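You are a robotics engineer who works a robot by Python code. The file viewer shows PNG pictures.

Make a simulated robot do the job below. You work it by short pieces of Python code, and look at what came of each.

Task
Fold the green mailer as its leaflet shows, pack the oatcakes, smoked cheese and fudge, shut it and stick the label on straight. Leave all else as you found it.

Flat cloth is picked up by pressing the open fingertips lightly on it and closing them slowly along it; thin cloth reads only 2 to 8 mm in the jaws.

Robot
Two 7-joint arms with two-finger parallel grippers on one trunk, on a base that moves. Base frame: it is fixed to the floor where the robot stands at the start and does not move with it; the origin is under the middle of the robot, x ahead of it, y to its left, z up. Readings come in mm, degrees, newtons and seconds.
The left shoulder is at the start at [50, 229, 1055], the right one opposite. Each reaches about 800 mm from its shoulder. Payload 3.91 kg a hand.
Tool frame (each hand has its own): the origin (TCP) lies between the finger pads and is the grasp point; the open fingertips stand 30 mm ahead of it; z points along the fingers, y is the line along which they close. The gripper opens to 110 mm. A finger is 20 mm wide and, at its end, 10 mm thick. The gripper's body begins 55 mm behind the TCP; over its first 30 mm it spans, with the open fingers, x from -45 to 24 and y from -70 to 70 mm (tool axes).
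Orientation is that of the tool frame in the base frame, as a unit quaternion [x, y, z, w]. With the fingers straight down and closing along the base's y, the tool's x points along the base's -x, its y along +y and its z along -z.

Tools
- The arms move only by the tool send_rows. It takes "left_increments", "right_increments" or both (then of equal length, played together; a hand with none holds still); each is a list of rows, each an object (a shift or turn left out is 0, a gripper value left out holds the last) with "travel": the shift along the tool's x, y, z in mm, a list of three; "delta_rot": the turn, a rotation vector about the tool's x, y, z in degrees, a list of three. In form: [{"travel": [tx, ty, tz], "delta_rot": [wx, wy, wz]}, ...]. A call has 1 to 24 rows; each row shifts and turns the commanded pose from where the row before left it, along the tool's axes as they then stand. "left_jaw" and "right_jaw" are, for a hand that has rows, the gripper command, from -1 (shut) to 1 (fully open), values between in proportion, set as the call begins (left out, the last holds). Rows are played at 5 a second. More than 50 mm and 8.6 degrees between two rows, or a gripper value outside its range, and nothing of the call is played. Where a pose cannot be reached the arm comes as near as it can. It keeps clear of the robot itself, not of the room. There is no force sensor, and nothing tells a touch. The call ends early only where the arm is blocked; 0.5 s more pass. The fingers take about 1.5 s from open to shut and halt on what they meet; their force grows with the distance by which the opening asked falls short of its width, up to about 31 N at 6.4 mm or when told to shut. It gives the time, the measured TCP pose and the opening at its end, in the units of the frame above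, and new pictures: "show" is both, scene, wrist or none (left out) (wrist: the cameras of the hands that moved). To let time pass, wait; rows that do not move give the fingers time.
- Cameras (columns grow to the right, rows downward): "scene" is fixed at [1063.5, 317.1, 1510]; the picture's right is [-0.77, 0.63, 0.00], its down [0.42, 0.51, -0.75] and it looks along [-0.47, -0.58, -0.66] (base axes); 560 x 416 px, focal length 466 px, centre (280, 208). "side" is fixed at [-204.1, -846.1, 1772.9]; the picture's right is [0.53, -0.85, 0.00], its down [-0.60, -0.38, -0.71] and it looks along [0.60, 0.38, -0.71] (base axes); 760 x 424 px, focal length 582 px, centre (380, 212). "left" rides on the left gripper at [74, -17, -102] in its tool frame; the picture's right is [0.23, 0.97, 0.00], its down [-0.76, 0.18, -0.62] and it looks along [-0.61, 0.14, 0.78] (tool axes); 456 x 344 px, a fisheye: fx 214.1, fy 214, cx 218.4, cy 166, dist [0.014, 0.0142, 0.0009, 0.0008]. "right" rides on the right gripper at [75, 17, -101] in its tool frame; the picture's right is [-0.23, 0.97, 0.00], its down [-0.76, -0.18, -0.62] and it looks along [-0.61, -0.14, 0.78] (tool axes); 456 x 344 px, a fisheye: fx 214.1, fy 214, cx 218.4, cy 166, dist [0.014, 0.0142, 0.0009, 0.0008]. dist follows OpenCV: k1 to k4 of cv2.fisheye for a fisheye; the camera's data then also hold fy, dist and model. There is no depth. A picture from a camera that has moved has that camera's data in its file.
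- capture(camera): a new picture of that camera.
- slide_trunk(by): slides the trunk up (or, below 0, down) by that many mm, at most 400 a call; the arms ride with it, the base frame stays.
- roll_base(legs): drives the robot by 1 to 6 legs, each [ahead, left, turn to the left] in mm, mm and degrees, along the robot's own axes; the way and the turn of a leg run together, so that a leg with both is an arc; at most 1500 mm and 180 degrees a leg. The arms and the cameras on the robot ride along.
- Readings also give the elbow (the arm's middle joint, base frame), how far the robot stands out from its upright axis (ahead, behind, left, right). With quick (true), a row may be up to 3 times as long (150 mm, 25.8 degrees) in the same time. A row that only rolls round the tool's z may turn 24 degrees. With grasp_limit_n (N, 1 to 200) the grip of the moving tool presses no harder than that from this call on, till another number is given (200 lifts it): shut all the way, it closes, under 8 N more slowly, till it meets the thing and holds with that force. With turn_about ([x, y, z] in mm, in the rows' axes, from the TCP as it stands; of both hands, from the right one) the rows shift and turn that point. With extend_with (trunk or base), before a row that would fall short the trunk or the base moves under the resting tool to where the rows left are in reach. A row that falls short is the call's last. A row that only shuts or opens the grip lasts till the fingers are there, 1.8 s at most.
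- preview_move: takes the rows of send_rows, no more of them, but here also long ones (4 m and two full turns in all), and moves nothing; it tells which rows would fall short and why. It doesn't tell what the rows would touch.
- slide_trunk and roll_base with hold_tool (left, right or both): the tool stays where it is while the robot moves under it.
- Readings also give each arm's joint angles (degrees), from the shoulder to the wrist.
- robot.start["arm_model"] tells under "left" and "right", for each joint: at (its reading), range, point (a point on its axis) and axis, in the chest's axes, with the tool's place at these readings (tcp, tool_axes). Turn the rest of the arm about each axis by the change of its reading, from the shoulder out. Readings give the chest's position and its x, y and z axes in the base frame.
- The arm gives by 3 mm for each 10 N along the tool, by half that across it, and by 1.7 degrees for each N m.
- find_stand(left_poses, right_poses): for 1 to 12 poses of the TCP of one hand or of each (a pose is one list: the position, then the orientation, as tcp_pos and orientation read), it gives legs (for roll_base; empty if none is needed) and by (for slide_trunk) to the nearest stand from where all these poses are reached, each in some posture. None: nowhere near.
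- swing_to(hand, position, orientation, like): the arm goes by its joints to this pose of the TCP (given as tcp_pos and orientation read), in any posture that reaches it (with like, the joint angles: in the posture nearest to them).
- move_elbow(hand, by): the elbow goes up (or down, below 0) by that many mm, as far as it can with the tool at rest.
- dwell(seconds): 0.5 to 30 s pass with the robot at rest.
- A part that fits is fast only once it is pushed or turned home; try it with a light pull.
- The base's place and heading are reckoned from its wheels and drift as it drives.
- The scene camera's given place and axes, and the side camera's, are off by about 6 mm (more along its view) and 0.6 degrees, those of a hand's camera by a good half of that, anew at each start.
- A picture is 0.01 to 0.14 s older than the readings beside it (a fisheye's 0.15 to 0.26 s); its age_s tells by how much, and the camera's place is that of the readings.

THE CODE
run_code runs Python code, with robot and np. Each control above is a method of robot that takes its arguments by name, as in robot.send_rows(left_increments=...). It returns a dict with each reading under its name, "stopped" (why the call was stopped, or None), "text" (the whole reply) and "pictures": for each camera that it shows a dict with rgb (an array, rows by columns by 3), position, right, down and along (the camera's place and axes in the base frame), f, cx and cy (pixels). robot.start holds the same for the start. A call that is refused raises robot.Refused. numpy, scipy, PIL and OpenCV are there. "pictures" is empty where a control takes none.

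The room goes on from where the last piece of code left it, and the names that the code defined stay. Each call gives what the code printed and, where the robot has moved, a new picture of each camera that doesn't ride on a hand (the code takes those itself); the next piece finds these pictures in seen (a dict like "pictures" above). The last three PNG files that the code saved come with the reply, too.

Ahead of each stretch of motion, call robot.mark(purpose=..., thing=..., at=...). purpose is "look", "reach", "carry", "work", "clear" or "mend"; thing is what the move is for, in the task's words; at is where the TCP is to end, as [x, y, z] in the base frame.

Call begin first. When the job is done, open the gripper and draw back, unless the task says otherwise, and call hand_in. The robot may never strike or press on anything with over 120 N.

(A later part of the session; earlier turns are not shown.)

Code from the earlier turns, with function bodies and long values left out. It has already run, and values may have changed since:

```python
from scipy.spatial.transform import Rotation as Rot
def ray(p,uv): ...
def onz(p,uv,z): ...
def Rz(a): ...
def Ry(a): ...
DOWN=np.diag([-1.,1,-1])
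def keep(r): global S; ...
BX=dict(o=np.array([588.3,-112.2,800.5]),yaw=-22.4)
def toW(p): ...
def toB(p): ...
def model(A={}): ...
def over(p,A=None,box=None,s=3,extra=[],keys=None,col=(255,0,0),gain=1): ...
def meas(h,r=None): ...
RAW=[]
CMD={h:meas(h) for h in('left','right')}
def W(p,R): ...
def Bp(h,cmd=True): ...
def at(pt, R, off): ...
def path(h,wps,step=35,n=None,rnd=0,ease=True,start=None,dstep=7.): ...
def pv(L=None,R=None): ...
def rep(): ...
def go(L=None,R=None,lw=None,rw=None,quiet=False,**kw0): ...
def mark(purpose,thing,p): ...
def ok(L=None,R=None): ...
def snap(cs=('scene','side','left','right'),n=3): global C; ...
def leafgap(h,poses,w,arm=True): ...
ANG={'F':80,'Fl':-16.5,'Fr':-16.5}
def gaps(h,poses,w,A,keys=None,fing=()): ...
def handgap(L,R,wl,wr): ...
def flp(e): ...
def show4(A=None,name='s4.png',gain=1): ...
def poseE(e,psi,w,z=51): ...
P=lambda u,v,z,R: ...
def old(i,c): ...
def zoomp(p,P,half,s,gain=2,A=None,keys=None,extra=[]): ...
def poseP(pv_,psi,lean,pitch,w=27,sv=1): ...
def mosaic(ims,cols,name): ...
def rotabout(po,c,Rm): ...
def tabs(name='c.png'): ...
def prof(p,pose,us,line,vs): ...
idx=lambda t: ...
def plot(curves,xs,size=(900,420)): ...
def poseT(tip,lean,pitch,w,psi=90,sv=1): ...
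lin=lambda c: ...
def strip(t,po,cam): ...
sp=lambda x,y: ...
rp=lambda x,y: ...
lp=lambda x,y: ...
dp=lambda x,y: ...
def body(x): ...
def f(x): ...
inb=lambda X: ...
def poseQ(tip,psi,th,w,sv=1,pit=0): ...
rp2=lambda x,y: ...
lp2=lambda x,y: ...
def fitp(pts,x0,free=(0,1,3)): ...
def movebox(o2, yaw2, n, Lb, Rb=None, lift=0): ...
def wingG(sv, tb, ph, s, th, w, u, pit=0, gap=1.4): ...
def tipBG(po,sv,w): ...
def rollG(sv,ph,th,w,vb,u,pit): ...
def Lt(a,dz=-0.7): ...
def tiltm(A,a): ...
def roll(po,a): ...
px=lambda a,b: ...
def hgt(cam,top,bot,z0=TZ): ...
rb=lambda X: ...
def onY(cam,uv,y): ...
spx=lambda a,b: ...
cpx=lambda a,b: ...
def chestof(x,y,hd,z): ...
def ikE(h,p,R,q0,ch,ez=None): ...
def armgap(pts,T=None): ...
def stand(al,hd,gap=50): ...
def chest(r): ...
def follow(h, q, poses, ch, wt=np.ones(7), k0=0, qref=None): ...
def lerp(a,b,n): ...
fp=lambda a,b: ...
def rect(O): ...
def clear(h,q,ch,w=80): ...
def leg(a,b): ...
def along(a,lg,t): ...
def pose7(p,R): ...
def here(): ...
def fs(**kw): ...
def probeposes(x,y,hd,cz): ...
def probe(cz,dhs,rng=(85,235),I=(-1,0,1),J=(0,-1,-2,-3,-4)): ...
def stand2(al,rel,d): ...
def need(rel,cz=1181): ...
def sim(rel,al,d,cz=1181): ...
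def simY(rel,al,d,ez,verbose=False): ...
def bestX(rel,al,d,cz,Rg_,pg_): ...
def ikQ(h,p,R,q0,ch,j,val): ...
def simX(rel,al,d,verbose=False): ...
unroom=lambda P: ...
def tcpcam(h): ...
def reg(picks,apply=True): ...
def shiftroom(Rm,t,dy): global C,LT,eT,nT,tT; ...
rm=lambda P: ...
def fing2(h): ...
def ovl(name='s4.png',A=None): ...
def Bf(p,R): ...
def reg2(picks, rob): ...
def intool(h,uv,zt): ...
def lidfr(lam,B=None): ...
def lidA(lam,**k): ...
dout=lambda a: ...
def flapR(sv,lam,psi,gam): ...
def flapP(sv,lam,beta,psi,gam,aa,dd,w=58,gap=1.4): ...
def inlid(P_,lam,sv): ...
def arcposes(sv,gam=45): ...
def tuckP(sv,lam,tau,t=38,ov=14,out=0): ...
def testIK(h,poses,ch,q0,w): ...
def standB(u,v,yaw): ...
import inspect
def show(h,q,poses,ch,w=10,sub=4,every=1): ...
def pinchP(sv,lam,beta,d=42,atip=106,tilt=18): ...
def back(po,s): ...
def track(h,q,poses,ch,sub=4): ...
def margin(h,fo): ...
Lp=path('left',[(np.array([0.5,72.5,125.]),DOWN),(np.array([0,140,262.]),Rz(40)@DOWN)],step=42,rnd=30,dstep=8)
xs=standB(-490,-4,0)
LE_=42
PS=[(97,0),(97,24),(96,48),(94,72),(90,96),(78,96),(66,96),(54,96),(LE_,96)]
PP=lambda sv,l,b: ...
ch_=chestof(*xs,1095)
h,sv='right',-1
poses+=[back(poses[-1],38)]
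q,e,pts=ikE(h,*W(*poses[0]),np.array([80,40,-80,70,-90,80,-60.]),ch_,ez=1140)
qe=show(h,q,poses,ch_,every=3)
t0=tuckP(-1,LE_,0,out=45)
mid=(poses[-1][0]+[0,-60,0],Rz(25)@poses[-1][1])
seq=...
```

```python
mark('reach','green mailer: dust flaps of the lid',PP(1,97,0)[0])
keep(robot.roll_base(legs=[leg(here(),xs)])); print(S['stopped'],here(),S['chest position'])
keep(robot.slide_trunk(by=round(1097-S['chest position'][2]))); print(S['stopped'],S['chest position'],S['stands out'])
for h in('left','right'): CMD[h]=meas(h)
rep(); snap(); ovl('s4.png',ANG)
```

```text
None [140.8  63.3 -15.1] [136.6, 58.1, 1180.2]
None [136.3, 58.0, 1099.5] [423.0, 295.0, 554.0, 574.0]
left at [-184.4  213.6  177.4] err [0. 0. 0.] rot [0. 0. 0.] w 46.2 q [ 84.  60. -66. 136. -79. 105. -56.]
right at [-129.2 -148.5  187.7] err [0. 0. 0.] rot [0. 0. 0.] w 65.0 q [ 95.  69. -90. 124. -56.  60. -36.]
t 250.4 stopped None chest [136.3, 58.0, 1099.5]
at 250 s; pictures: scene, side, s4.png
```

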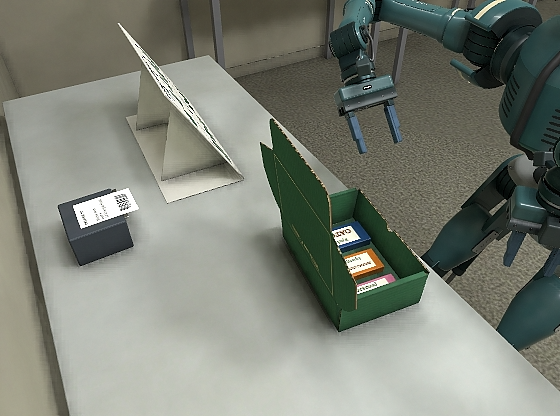

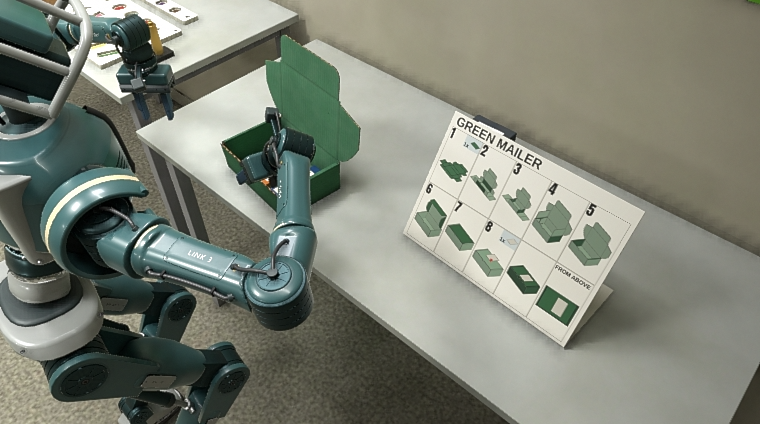

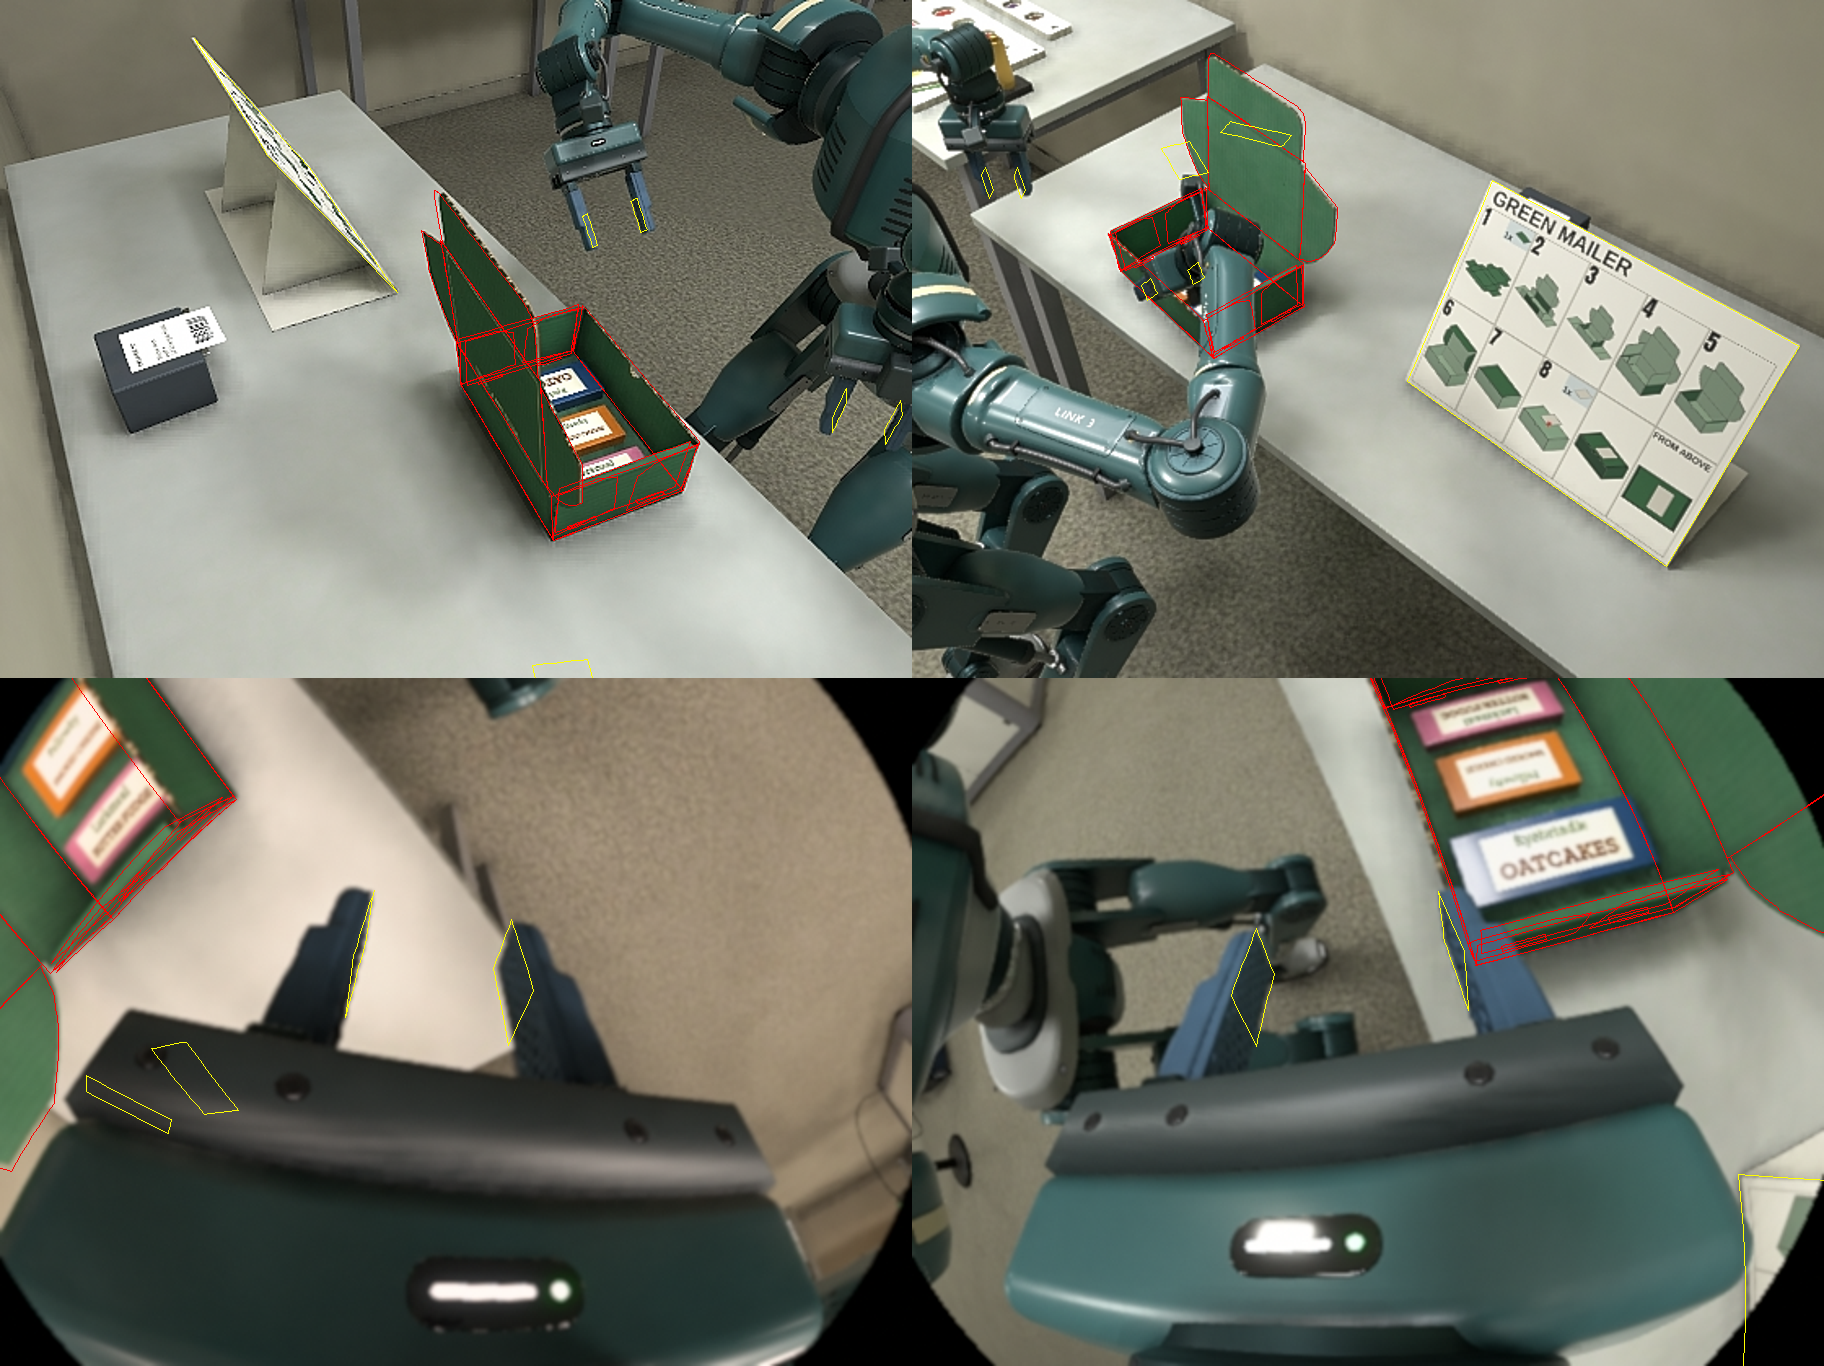

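```python
pre={sv:back(PP(sv,97,0),50) for sv in(1,-1)}
AP={}
for h,sv in(('left',1),('right',-1)):
    via=(pre[sv][0]+[-85,sv*8,6],pre[sv][1])
    AP[h]=path(h,[via,pre[sv]],step=42,rnd=40,dstep=8,n=11)
    print(pre[sv][0],gaps(h,AP[h],34,ANG,fing=(-1,1)),leafgap(h,AP[h],34,False))
print(handgap(AP['left'],AP['right'],34,34))
full=lambda h,sv:AP[h][1::2]+[pre[sv]]+[PP(sv,l,b) for l,b in PS]+[back(PP(sv,LE_,96),38)]
r=pv(full('left',1),full('right',-1)); print({k:v for k,v in r.items() if k not in('pictures','text')})
```

```text
[110.8 176.6 261.3] {'Dl': (19, 9)} (445, None)
[ 110.8 -176.6  261.3] {'Dr': (20, 9)} (138, None)
192
16 rows: every row is in reach
{'stopped': None, 'every row is in reach': ''}
at 250 s; pictures: scene, side
```

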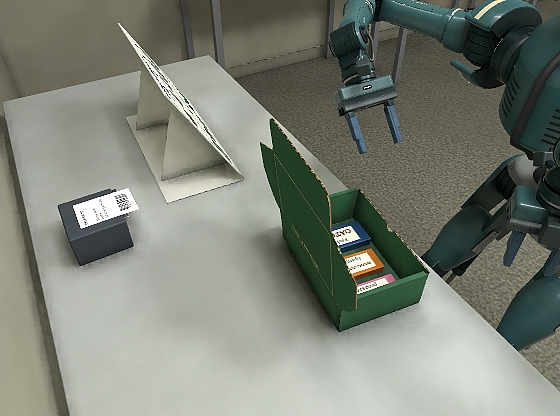

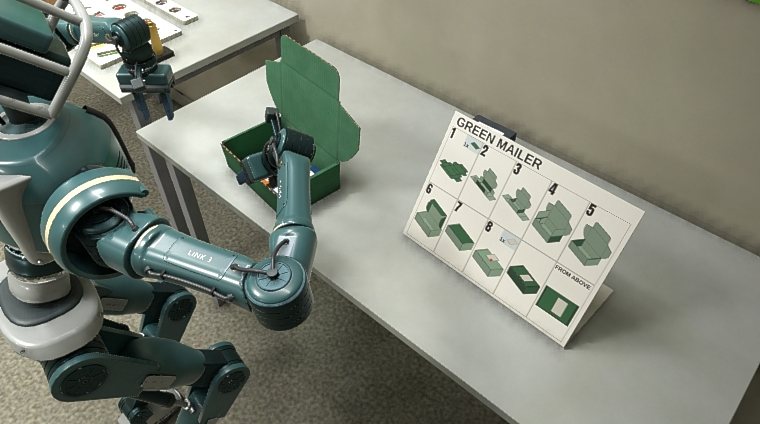

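```python
go(AP['left'],AP['right'],lw=30,rw=30)
snap(); show4(ANG)
```

```text
left at [112.3 176.7 259.5] err [ 1.5  0.1 -1.8] rot [ 0.2 -0.1 -0. ] w 30.0 q [102.  16. -83.  36. -77. 108. -65.]
right at [ 111.8 -177.5  260.1] err [ 1.  -0.8 -1.2] rot [ 0.4 -0.1 -0.2] w 29.4 q [106.  16. -95.  35. -67. 104. -67.]
t 253.9 stopped None chest [136.3, 58.9, 1098.3]
at 254 s; pictures: scene, side, s4.png
```

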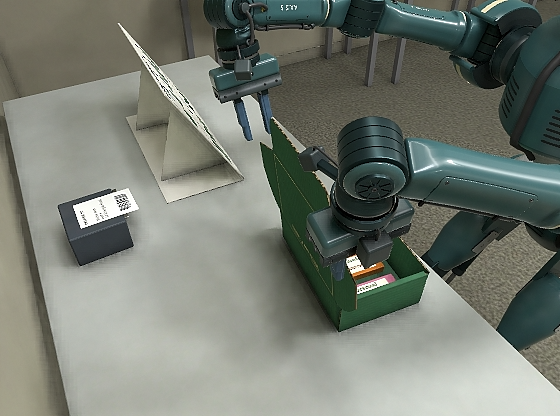

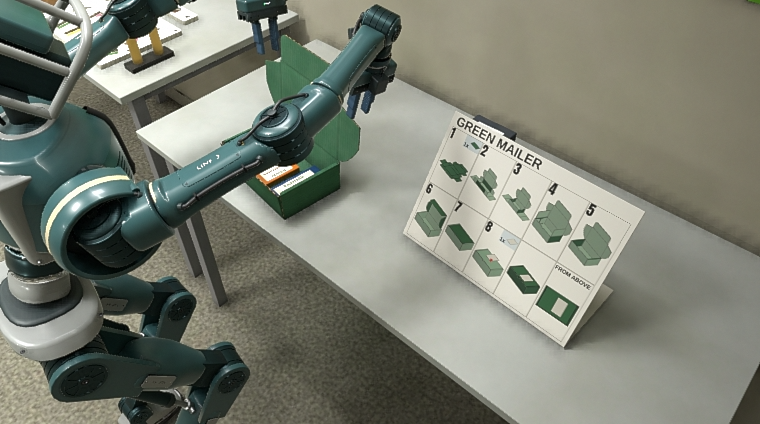

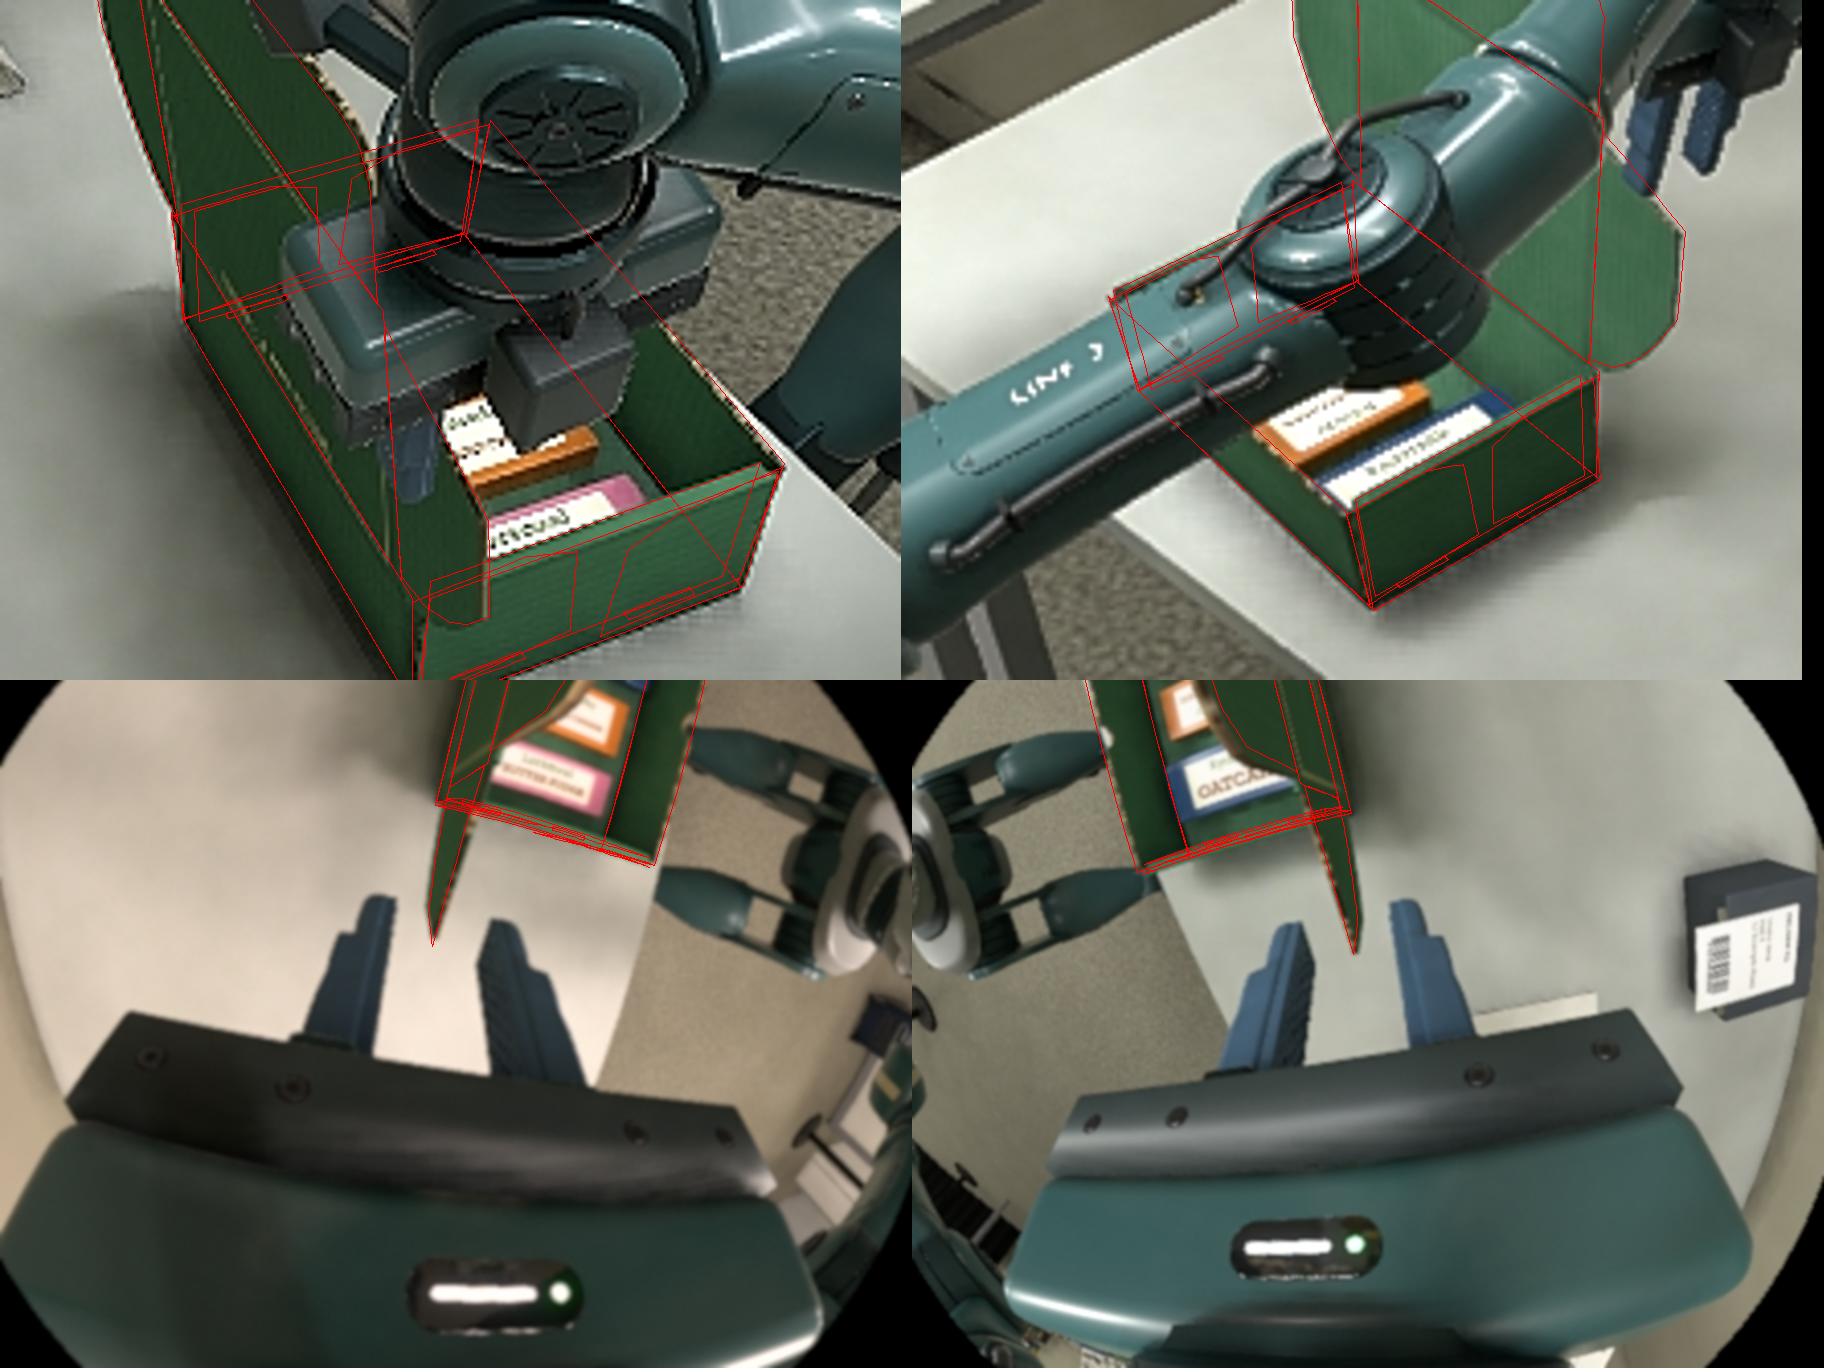

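```python
iLab=len(RAW)-1; print(iLab)
mosaic([over(C['left'],ANG,(180,0,360,150),5,keys=['Dl','lid','tuck','B','Sl','F'],gain=1.2),over(C['right'],ANG,(80,0,260,150),5,keys=['Dr','lid','tuck','B','Sr','F'],gain=1.2),over(C['left'],None,(180,0,360,150),5,gain=1.2),over(C['right'],None,(80,0,260,150),5,gain=1.2)],2,'a.png')
```

```text
113
at 254 s; pictures: a.png
```

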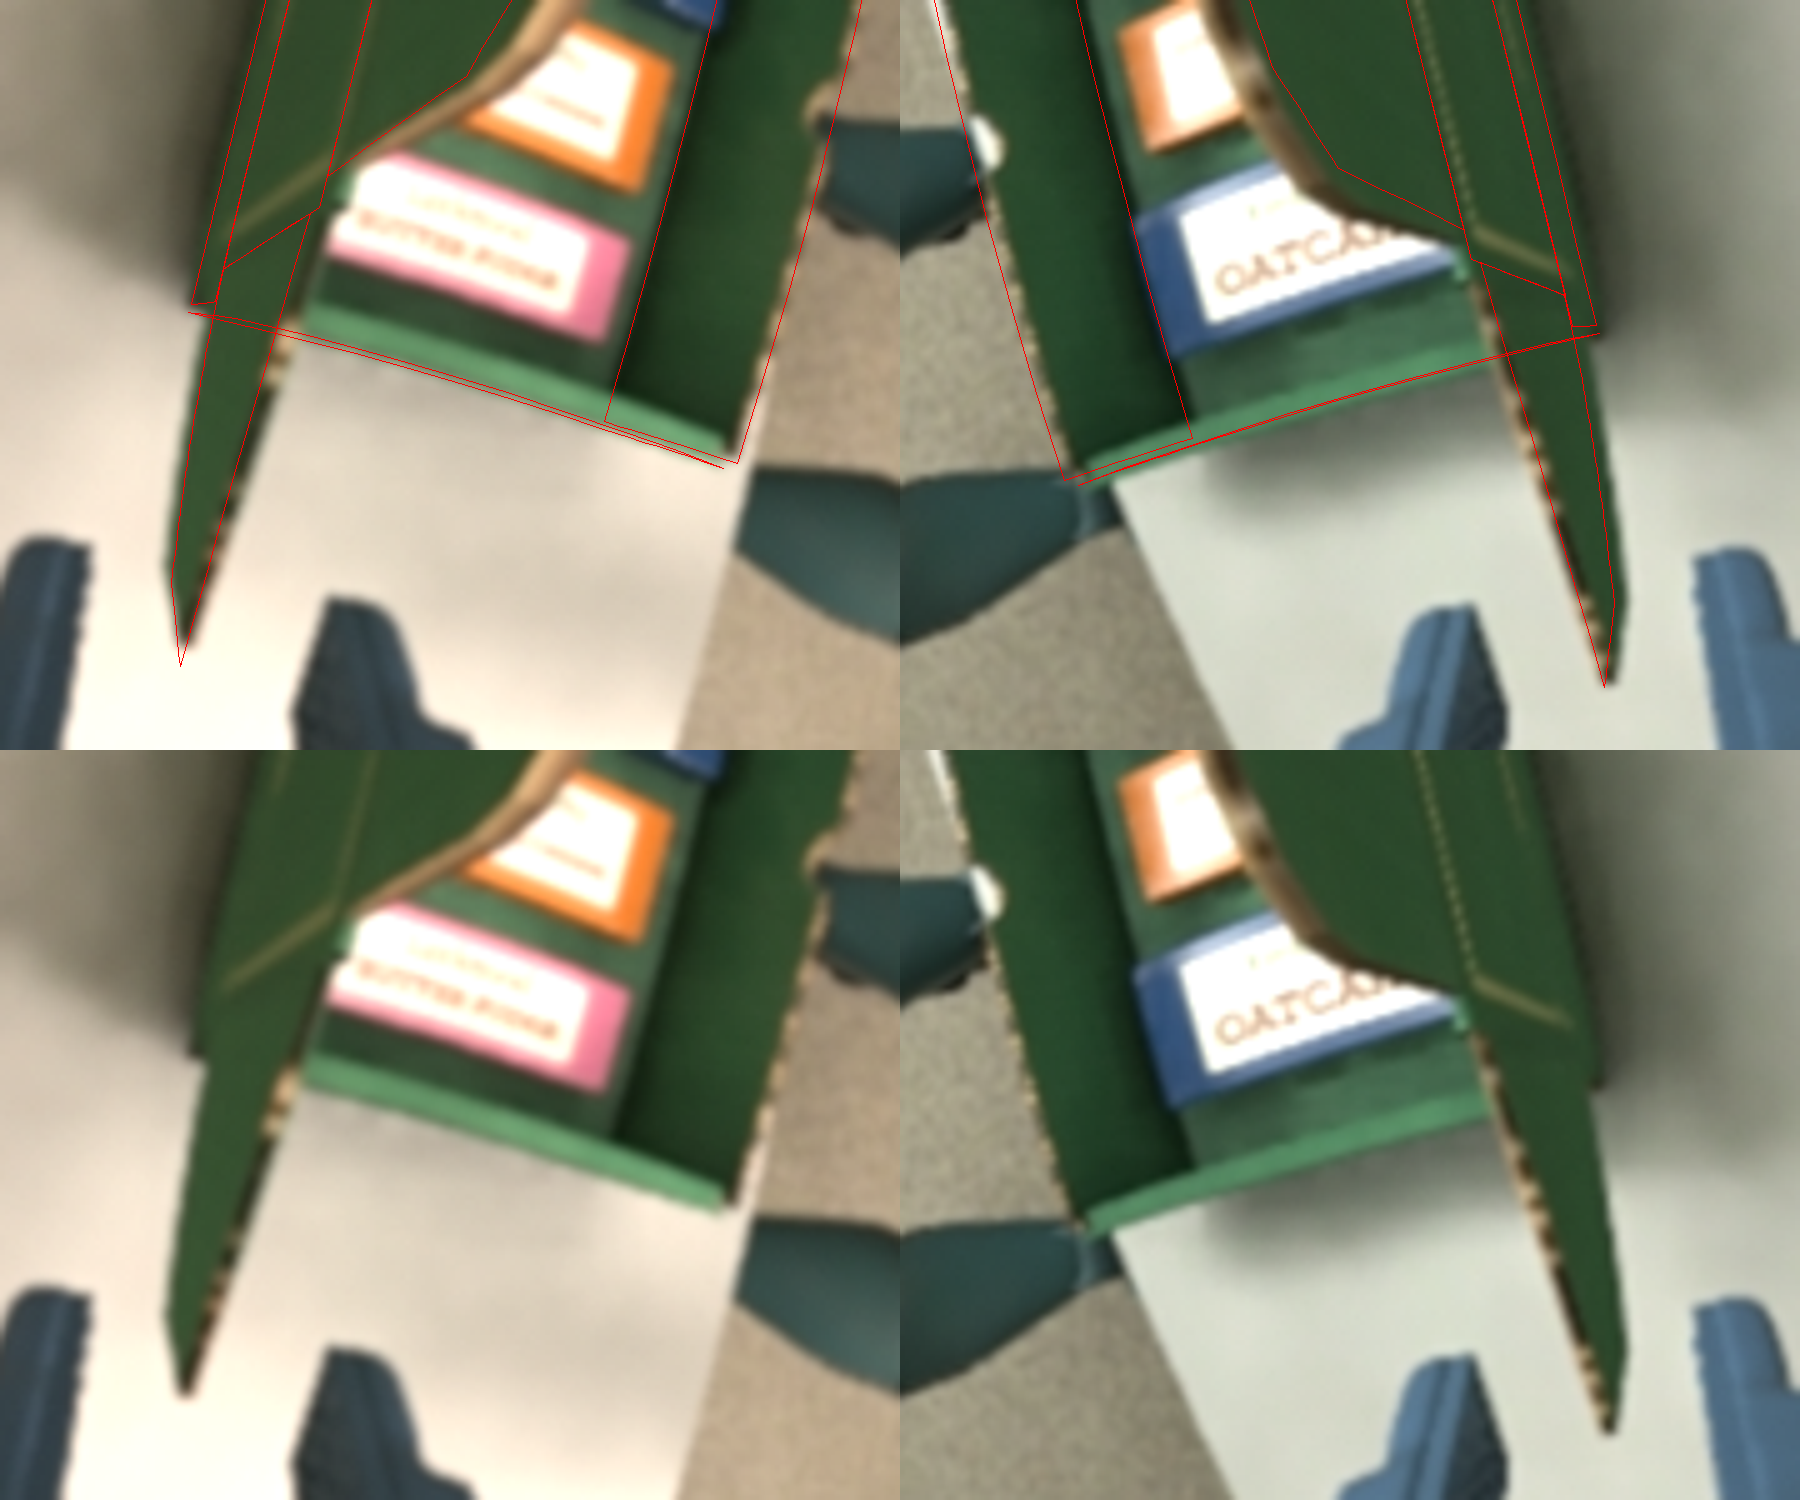

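```python
H_,a_,n_=lidfr(97)
def lidpt(c,uv,aa):
    o=toB(C[c]['position']); d=Rz(-BX['yaw'])@ray(C[c],uv); t=(aa-(o-H_)@a_)/(d@a_); P_=o+t*d-H_; return np.round([P_@a_,P_[1],P_@n_],1)
for c,L_ in(('left',[((247,31),160),((224.4,48),3),((217,129),128),((213.5,112),72),((221,62),6)]),('right',[((195.6,47.6),160),((214.4,55),3),((221.8,136),128),((225.5,120),72),((217,67),6)])):
    for uv,aa in L_: print(c,uv,lidpt(c,uv,aa))
for c,uv in(('left',(324,91)),('left',(240,67)),('right',(118,96)),('right',(198,73))):
    print(c,toB(onz(C[c],uv,BX['o'][2]+78.5)))
```

```text
left (247, 31) [160.  107.1   0.3]
left (224.4, 48) [  3.  106.5  -2.2]
left (217, 129) [128.  181.1  -0.1]
left (213.5, 112) [ 72.  180.   -1.9]
left (221, 62) [  6.  125.9  -2.5]
right (195.6, 47.6) [ 160.  -111.5   -1.5]
right (214.4, 55) [   3.  -109.1   -3.2]
right (221.8, 136) [ 128.  -183.8   -1.1]
right (225.5, 120) [  72.  -184.5   -3. ]
right (217, 67) [   6.  -126.    -3.1]
left [-79.2 122.4  78.5]
left [ 63.9 126.3  78.5]
right [ -76.6 -125.8   78.5]
right [  63.3 -128.    78.5]
at 254 s; pictures: none, as the robot has not moved
```

```python
VH={1:108.5,-1:112.}
def pinchP(sv,lam,beta,d=48,atip=106,tilt=12):
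    H_,a,n=lidfr(lam); vo=np.array([0,sv,0.]); b=np.radians(beta); e=np.cos(b)*vo+np.sin(b)*n; t=np.radians(tilt)
    z=-(np.cos(t)*a+np.sin(t)*e); x=-np.cos(t)*e+np.sin(t)*a; R=np.array([x,np.cross(z,x),z]).T
    return at(H_+VH[sv]*vo+d*e+atip*a,R,(0,0,30))
PP=pinchP
src=inspect.getsource(model).replace('-114','-110').replace('114','110').replace('sv*185','sv*183').replace('(313,','(310,')
exec(src); model_src=src
Lp=path('left',[PP(1,97,0)],n=4); Rp=path('right',[PP(-1,97,0)],n=4)
print(gaps('left',Lp,30,ANG,keys=['tuck','lid']),gaps('right',Rp,30,ANG,keys=['tuck','lid']))
assert ok(Lp,Rp)
go(Lp,Rp)
go([Bp('left')],[Bp('right')],lw=0,rw=0)
snap(); show4(ANG)
```

```text
{'tuck': (12, 3)} {'tuck': (13, 3)}
4 rows: every row is in reach
left at [104.1 162.5 213.4] err [-0.7 -0.2  0.7] rot [ 0.2 -0.1 -0. ] w 30.0 q [ 97.  20. -83.  47. -77. 102. -59.]
right at [ 106.9 -166.7  212.4] err [ 2.1 -0.4 -0.3] rot [ 0.4 -0.1 -0.2] w 29.4 q [102.  20. -95.  46. -67.  98. -62.]
t 255.1 stopped None chest [136.3, 58.9, 1098.3]
left at [104.2 163.4 211.9] err [-0.7  0.6 -0.8] rot [ 0.2  0.1 -0. ] w 2.5 q [ 97.  20. -83.  46. -77. 102. -60.]
right at [ 106.7 -166.3  212.6] err [ 1.9 -0.1 -0.1] rot [ 0.3 -0.  -0.1] w 2.2 q [102.  20. -95.  46. -67.  98. -62.]
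t 257.2 stopped None chest [136.2, 58.9, 1098.3]
at 257 s; pictures: scene, side, s4.png
```

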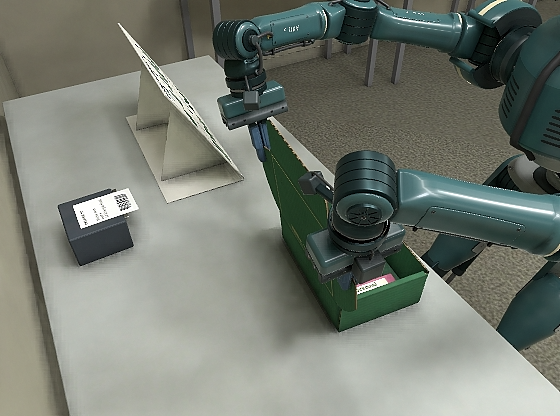

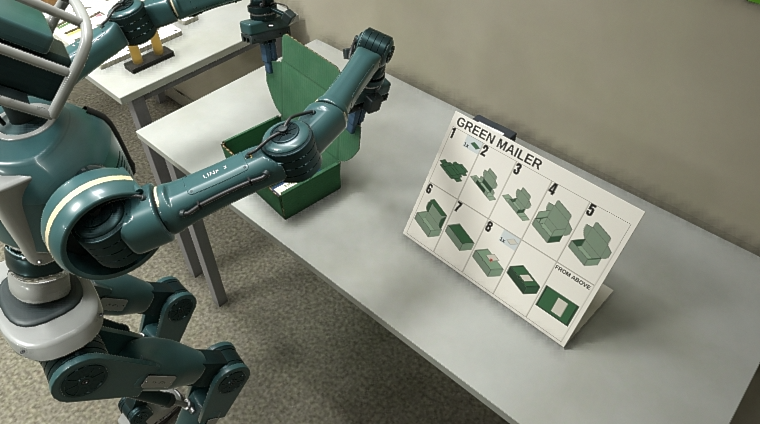

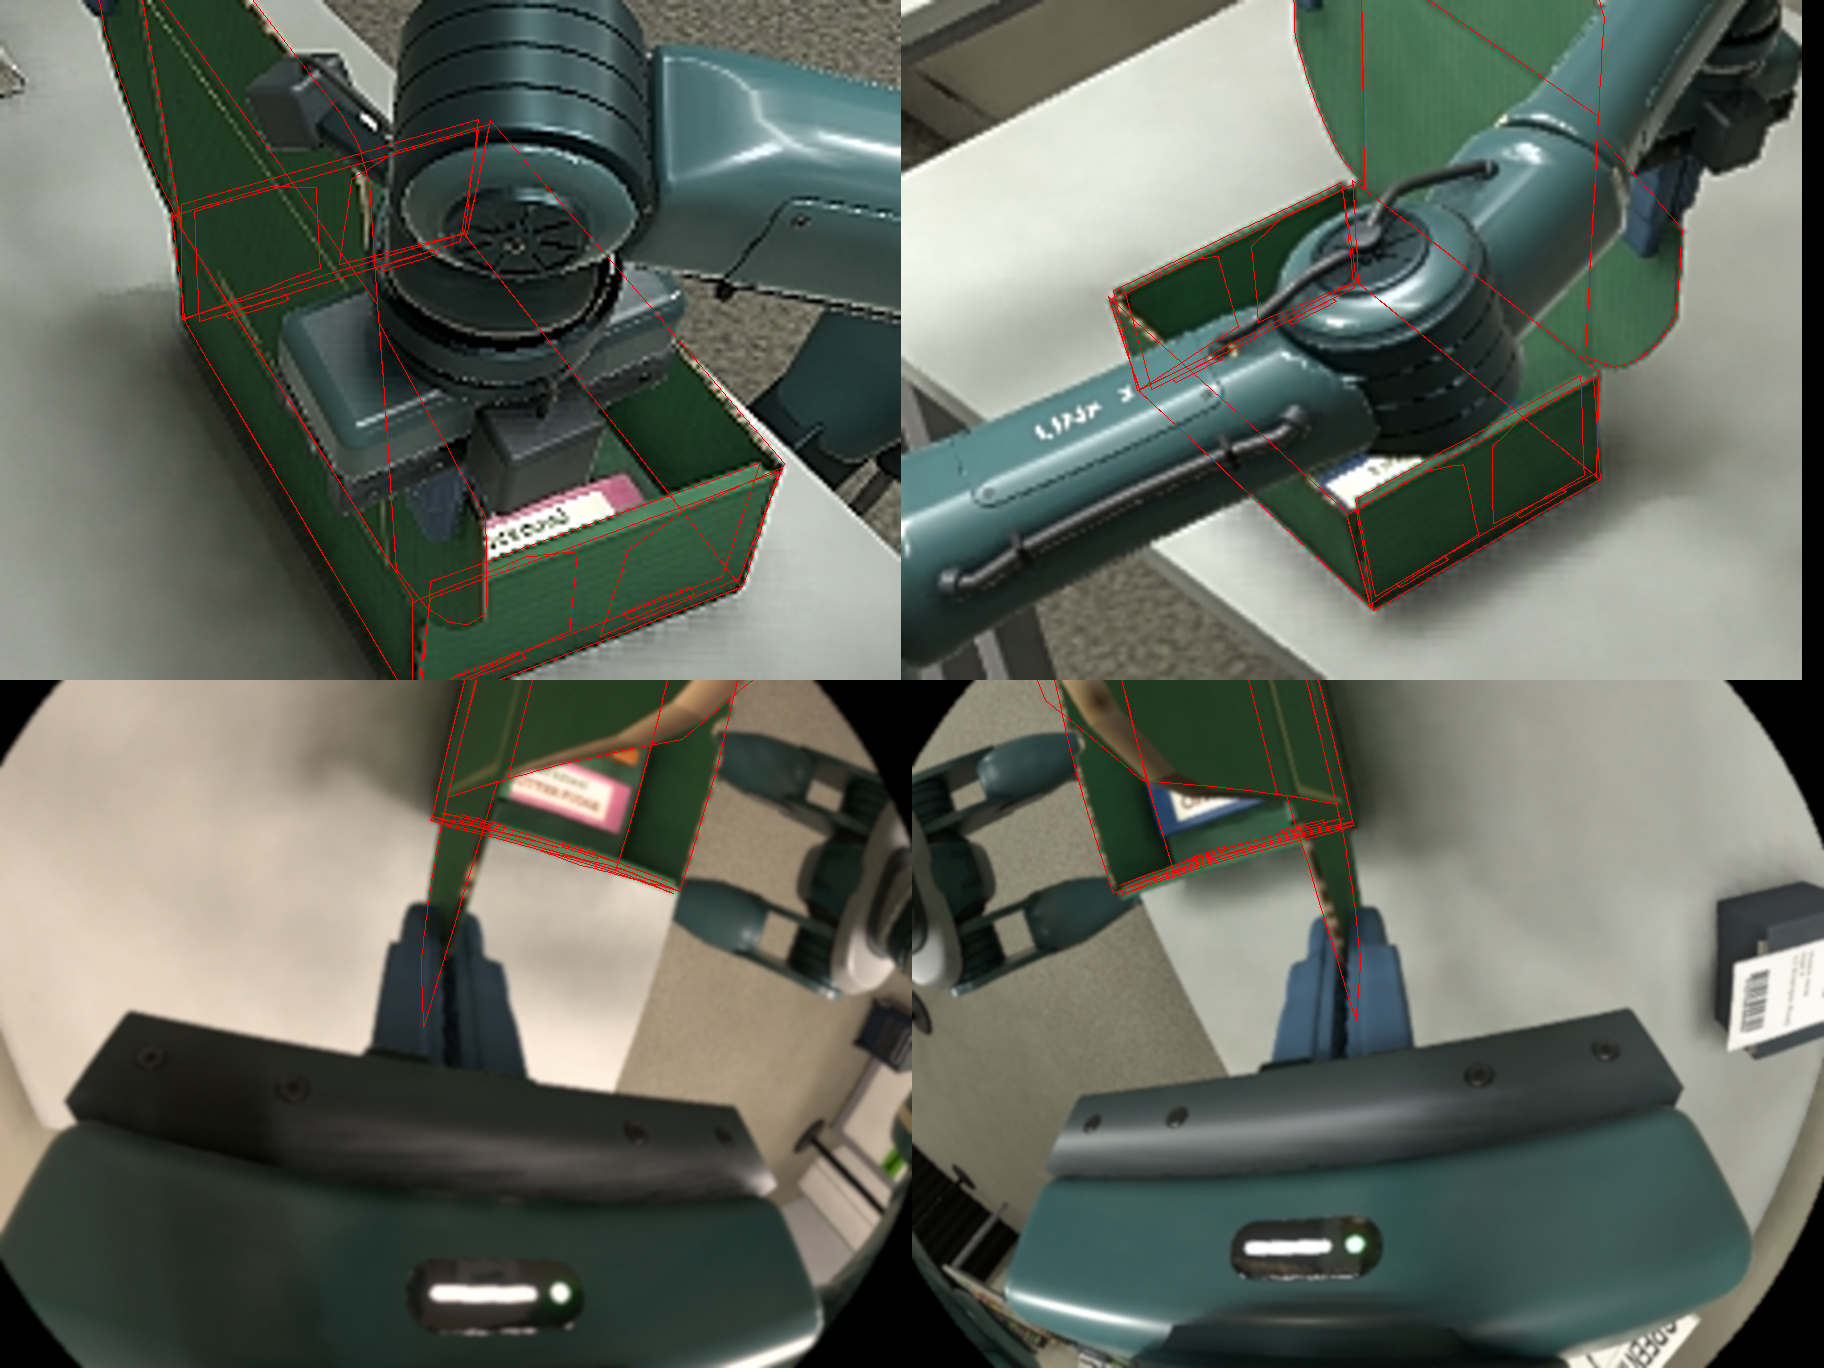

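```python
def ramp(n):
    w=np.ones(n); w[0]=w[-1]=0.5; return np.cumsum(w)/w.sum()
BE=94
ts=ramp(15); LB=[(97-6*t**2,BE*t) for t in ts]
Lp=[PP(1,l,b) for l,b in LB]; Rp=[PP(-1,l,b) for l,b in LB]
print(handgap(Lp,Rp,4,4))
assert ok(Lp,Rp)
mark('work','green mailer: bend in the dust flaps',Lp[-1][0])
go(Lp,Rp)
A_=lidA(91,Dl=BE,Dr=BE); snap(); show4(A_)
```

```text
80
15 rows: every row is in reach
left at [ 37.5 106.8 213.9] err [ 0.9  2.1 -0.8] rot [0.2 0.3 0.7] w 2.5 q [104.  27. -91.  87. -87.  92.  64.]
right at [  38.4 -111.2  214.9] err [ 1.7 -2.9  0.2] rot [-0.1  0.  -0.9] w 2.2 q [ 116.   26. -109.   87.  -76.   80.   62.]
t 260.7 stopped None chest [135.9, 59.4, 1097.5]
at 261 s; pictures: scene, side, s4.png
```

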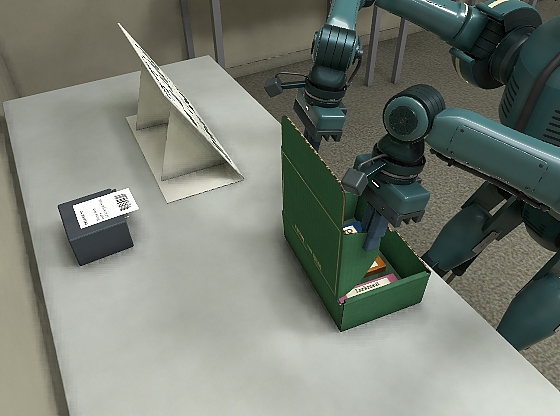

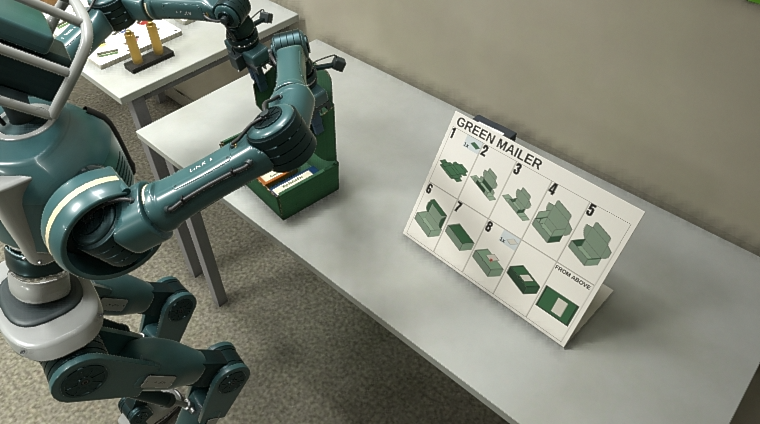

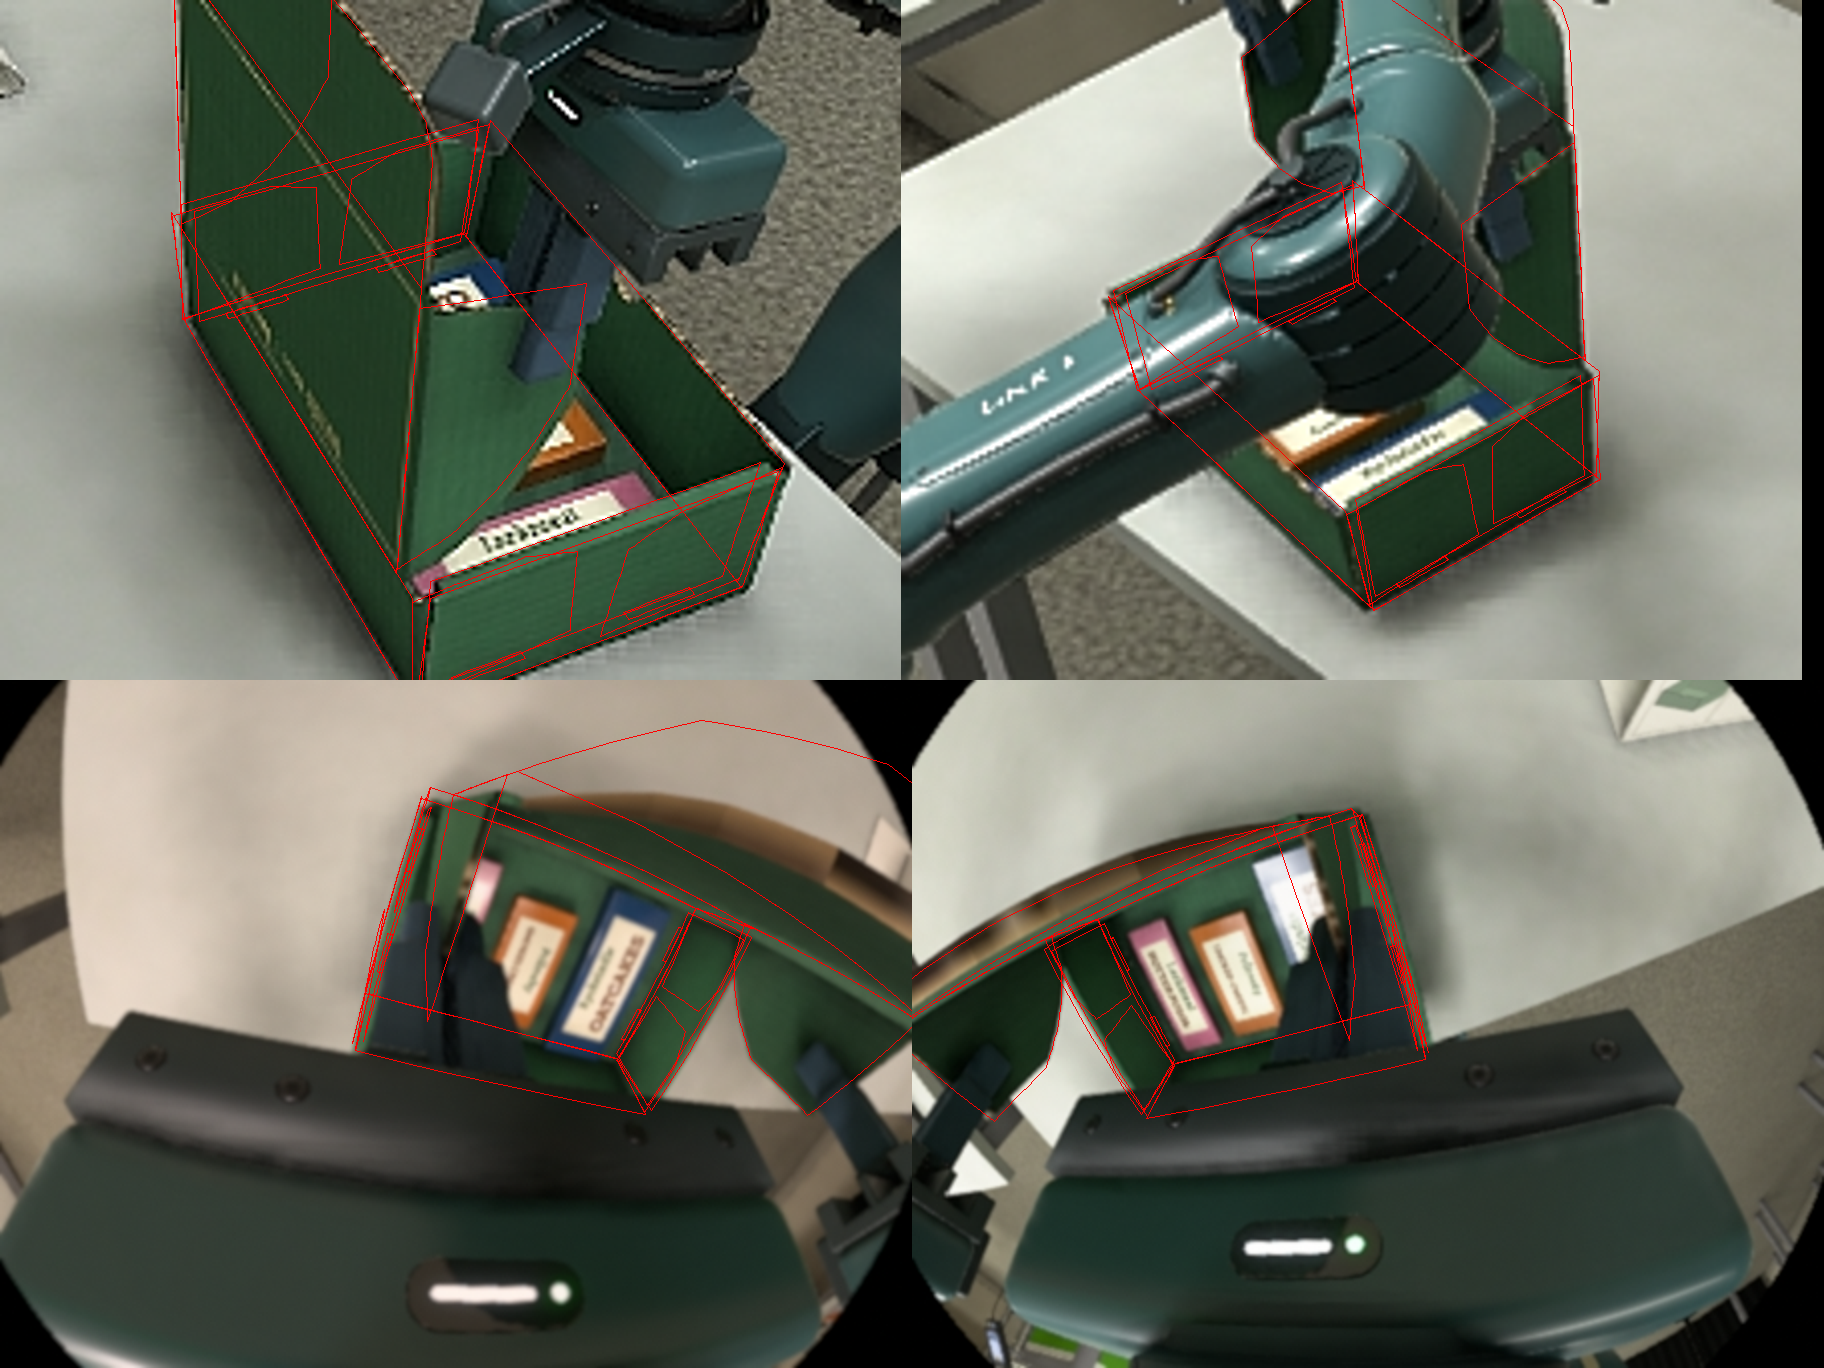

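```python
BX['o']=toW((-3.0,0,0))
H_=lidfr(91)[0]
def swing(po,dl,H=None,off=(0,0,0)):
    H=H_ if H is None else H; Rm=Ry(dl); return Rm@(po[0]-H)+H+np.asarray(off,float),Rm@po[1]
print(Ry(-10)@np.array([0,0,1.]))
L0,R0=Bp('left'),Bp('right'); LE_=42
ts=ramp(11)
Lp=[swing(L0,(LE_-91)*t,off=(0,1.3*min(1,3*t),0.7*t)) for t in ts]; Rp=[swing(R0,(LE_-91)*t,off=(0,-1.7*min(1,3*t),0.7*t)) for t in ts]
print(Lp[-1][0],PP(1,LE_,BE)[0])
print(ok(Lp+[back(Lp[-1],40)],Rp+[back(Rp[-1],40)]))
ch=chest(S)
for h,X in(('left',Lp),('right',Rp)):
    fo=follow(h,S[h+'_joint angles'],[W(*x) for x in X+[back(X[-1],20),back(X[-1],40)]],ch); print(h,np.round(fo[-3][0]),np.round(fo[-1][0]),margin(h,fo))
```

```text
[-0.2  0.   1. ]
[-46.5 106.  131.7] [-48.4 104.7 128.8]
12 rows: every row is in reach
True
left [  96.   34. -112.  135. -158.   92.  114.] [  98.   33. -110.  142. -154.   99.  116.] (array([65., 51., 35.,  2.,  6., 16., 56.]), np.float64(0.0))
right [ 112.   27. -128.  136. -153.   85.  129.] [ 115.   27. -125.  143. -148.   91.  130.] (array([49., 50., 19.,  1., 11., 24., 42.]), np.float64(0.0))
at 261 s; pictures: scene, side
```

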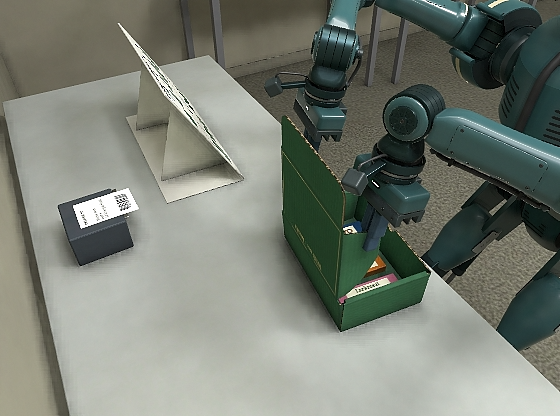

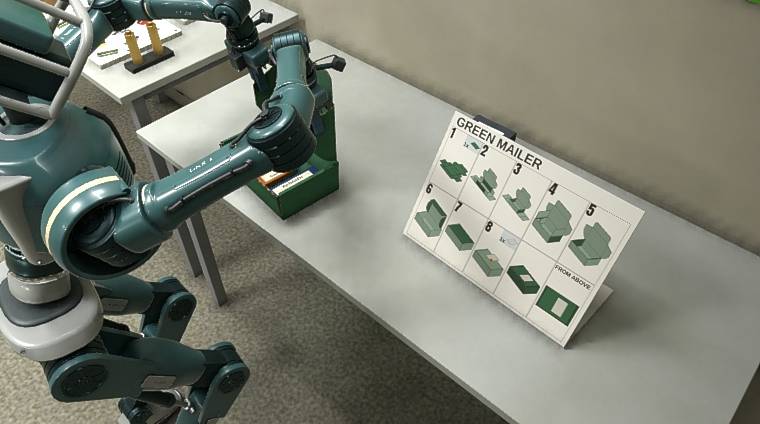

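```python
mark('work','green mailer: swing the lid down',Lp[-1][0])
go(Lp,Rp)
A_=lidA(LE_,Dl=BE,Dr=BE); snap(); show4(A_)
```

```text
left at [-46.4 107.6 131.3] err [ 0.1  1.5 -0.4] rot [-0.3  0.1  0.3] w 2.5 q [  96.   35. -112.  136. -158.   92.  114.]
right at [ -46.9 -111.8  133.2] err [-0.5 -1.9  1.5] rot [ 0.6 -0.  -0.8] w 2.2 q [ 112.   28. -127.  136. -152.   86.  128.]
t 263.2 stopped None chest [135.9, 59.4, 1097.5]
at 263 s; pictures: scene, side, s4.png
```

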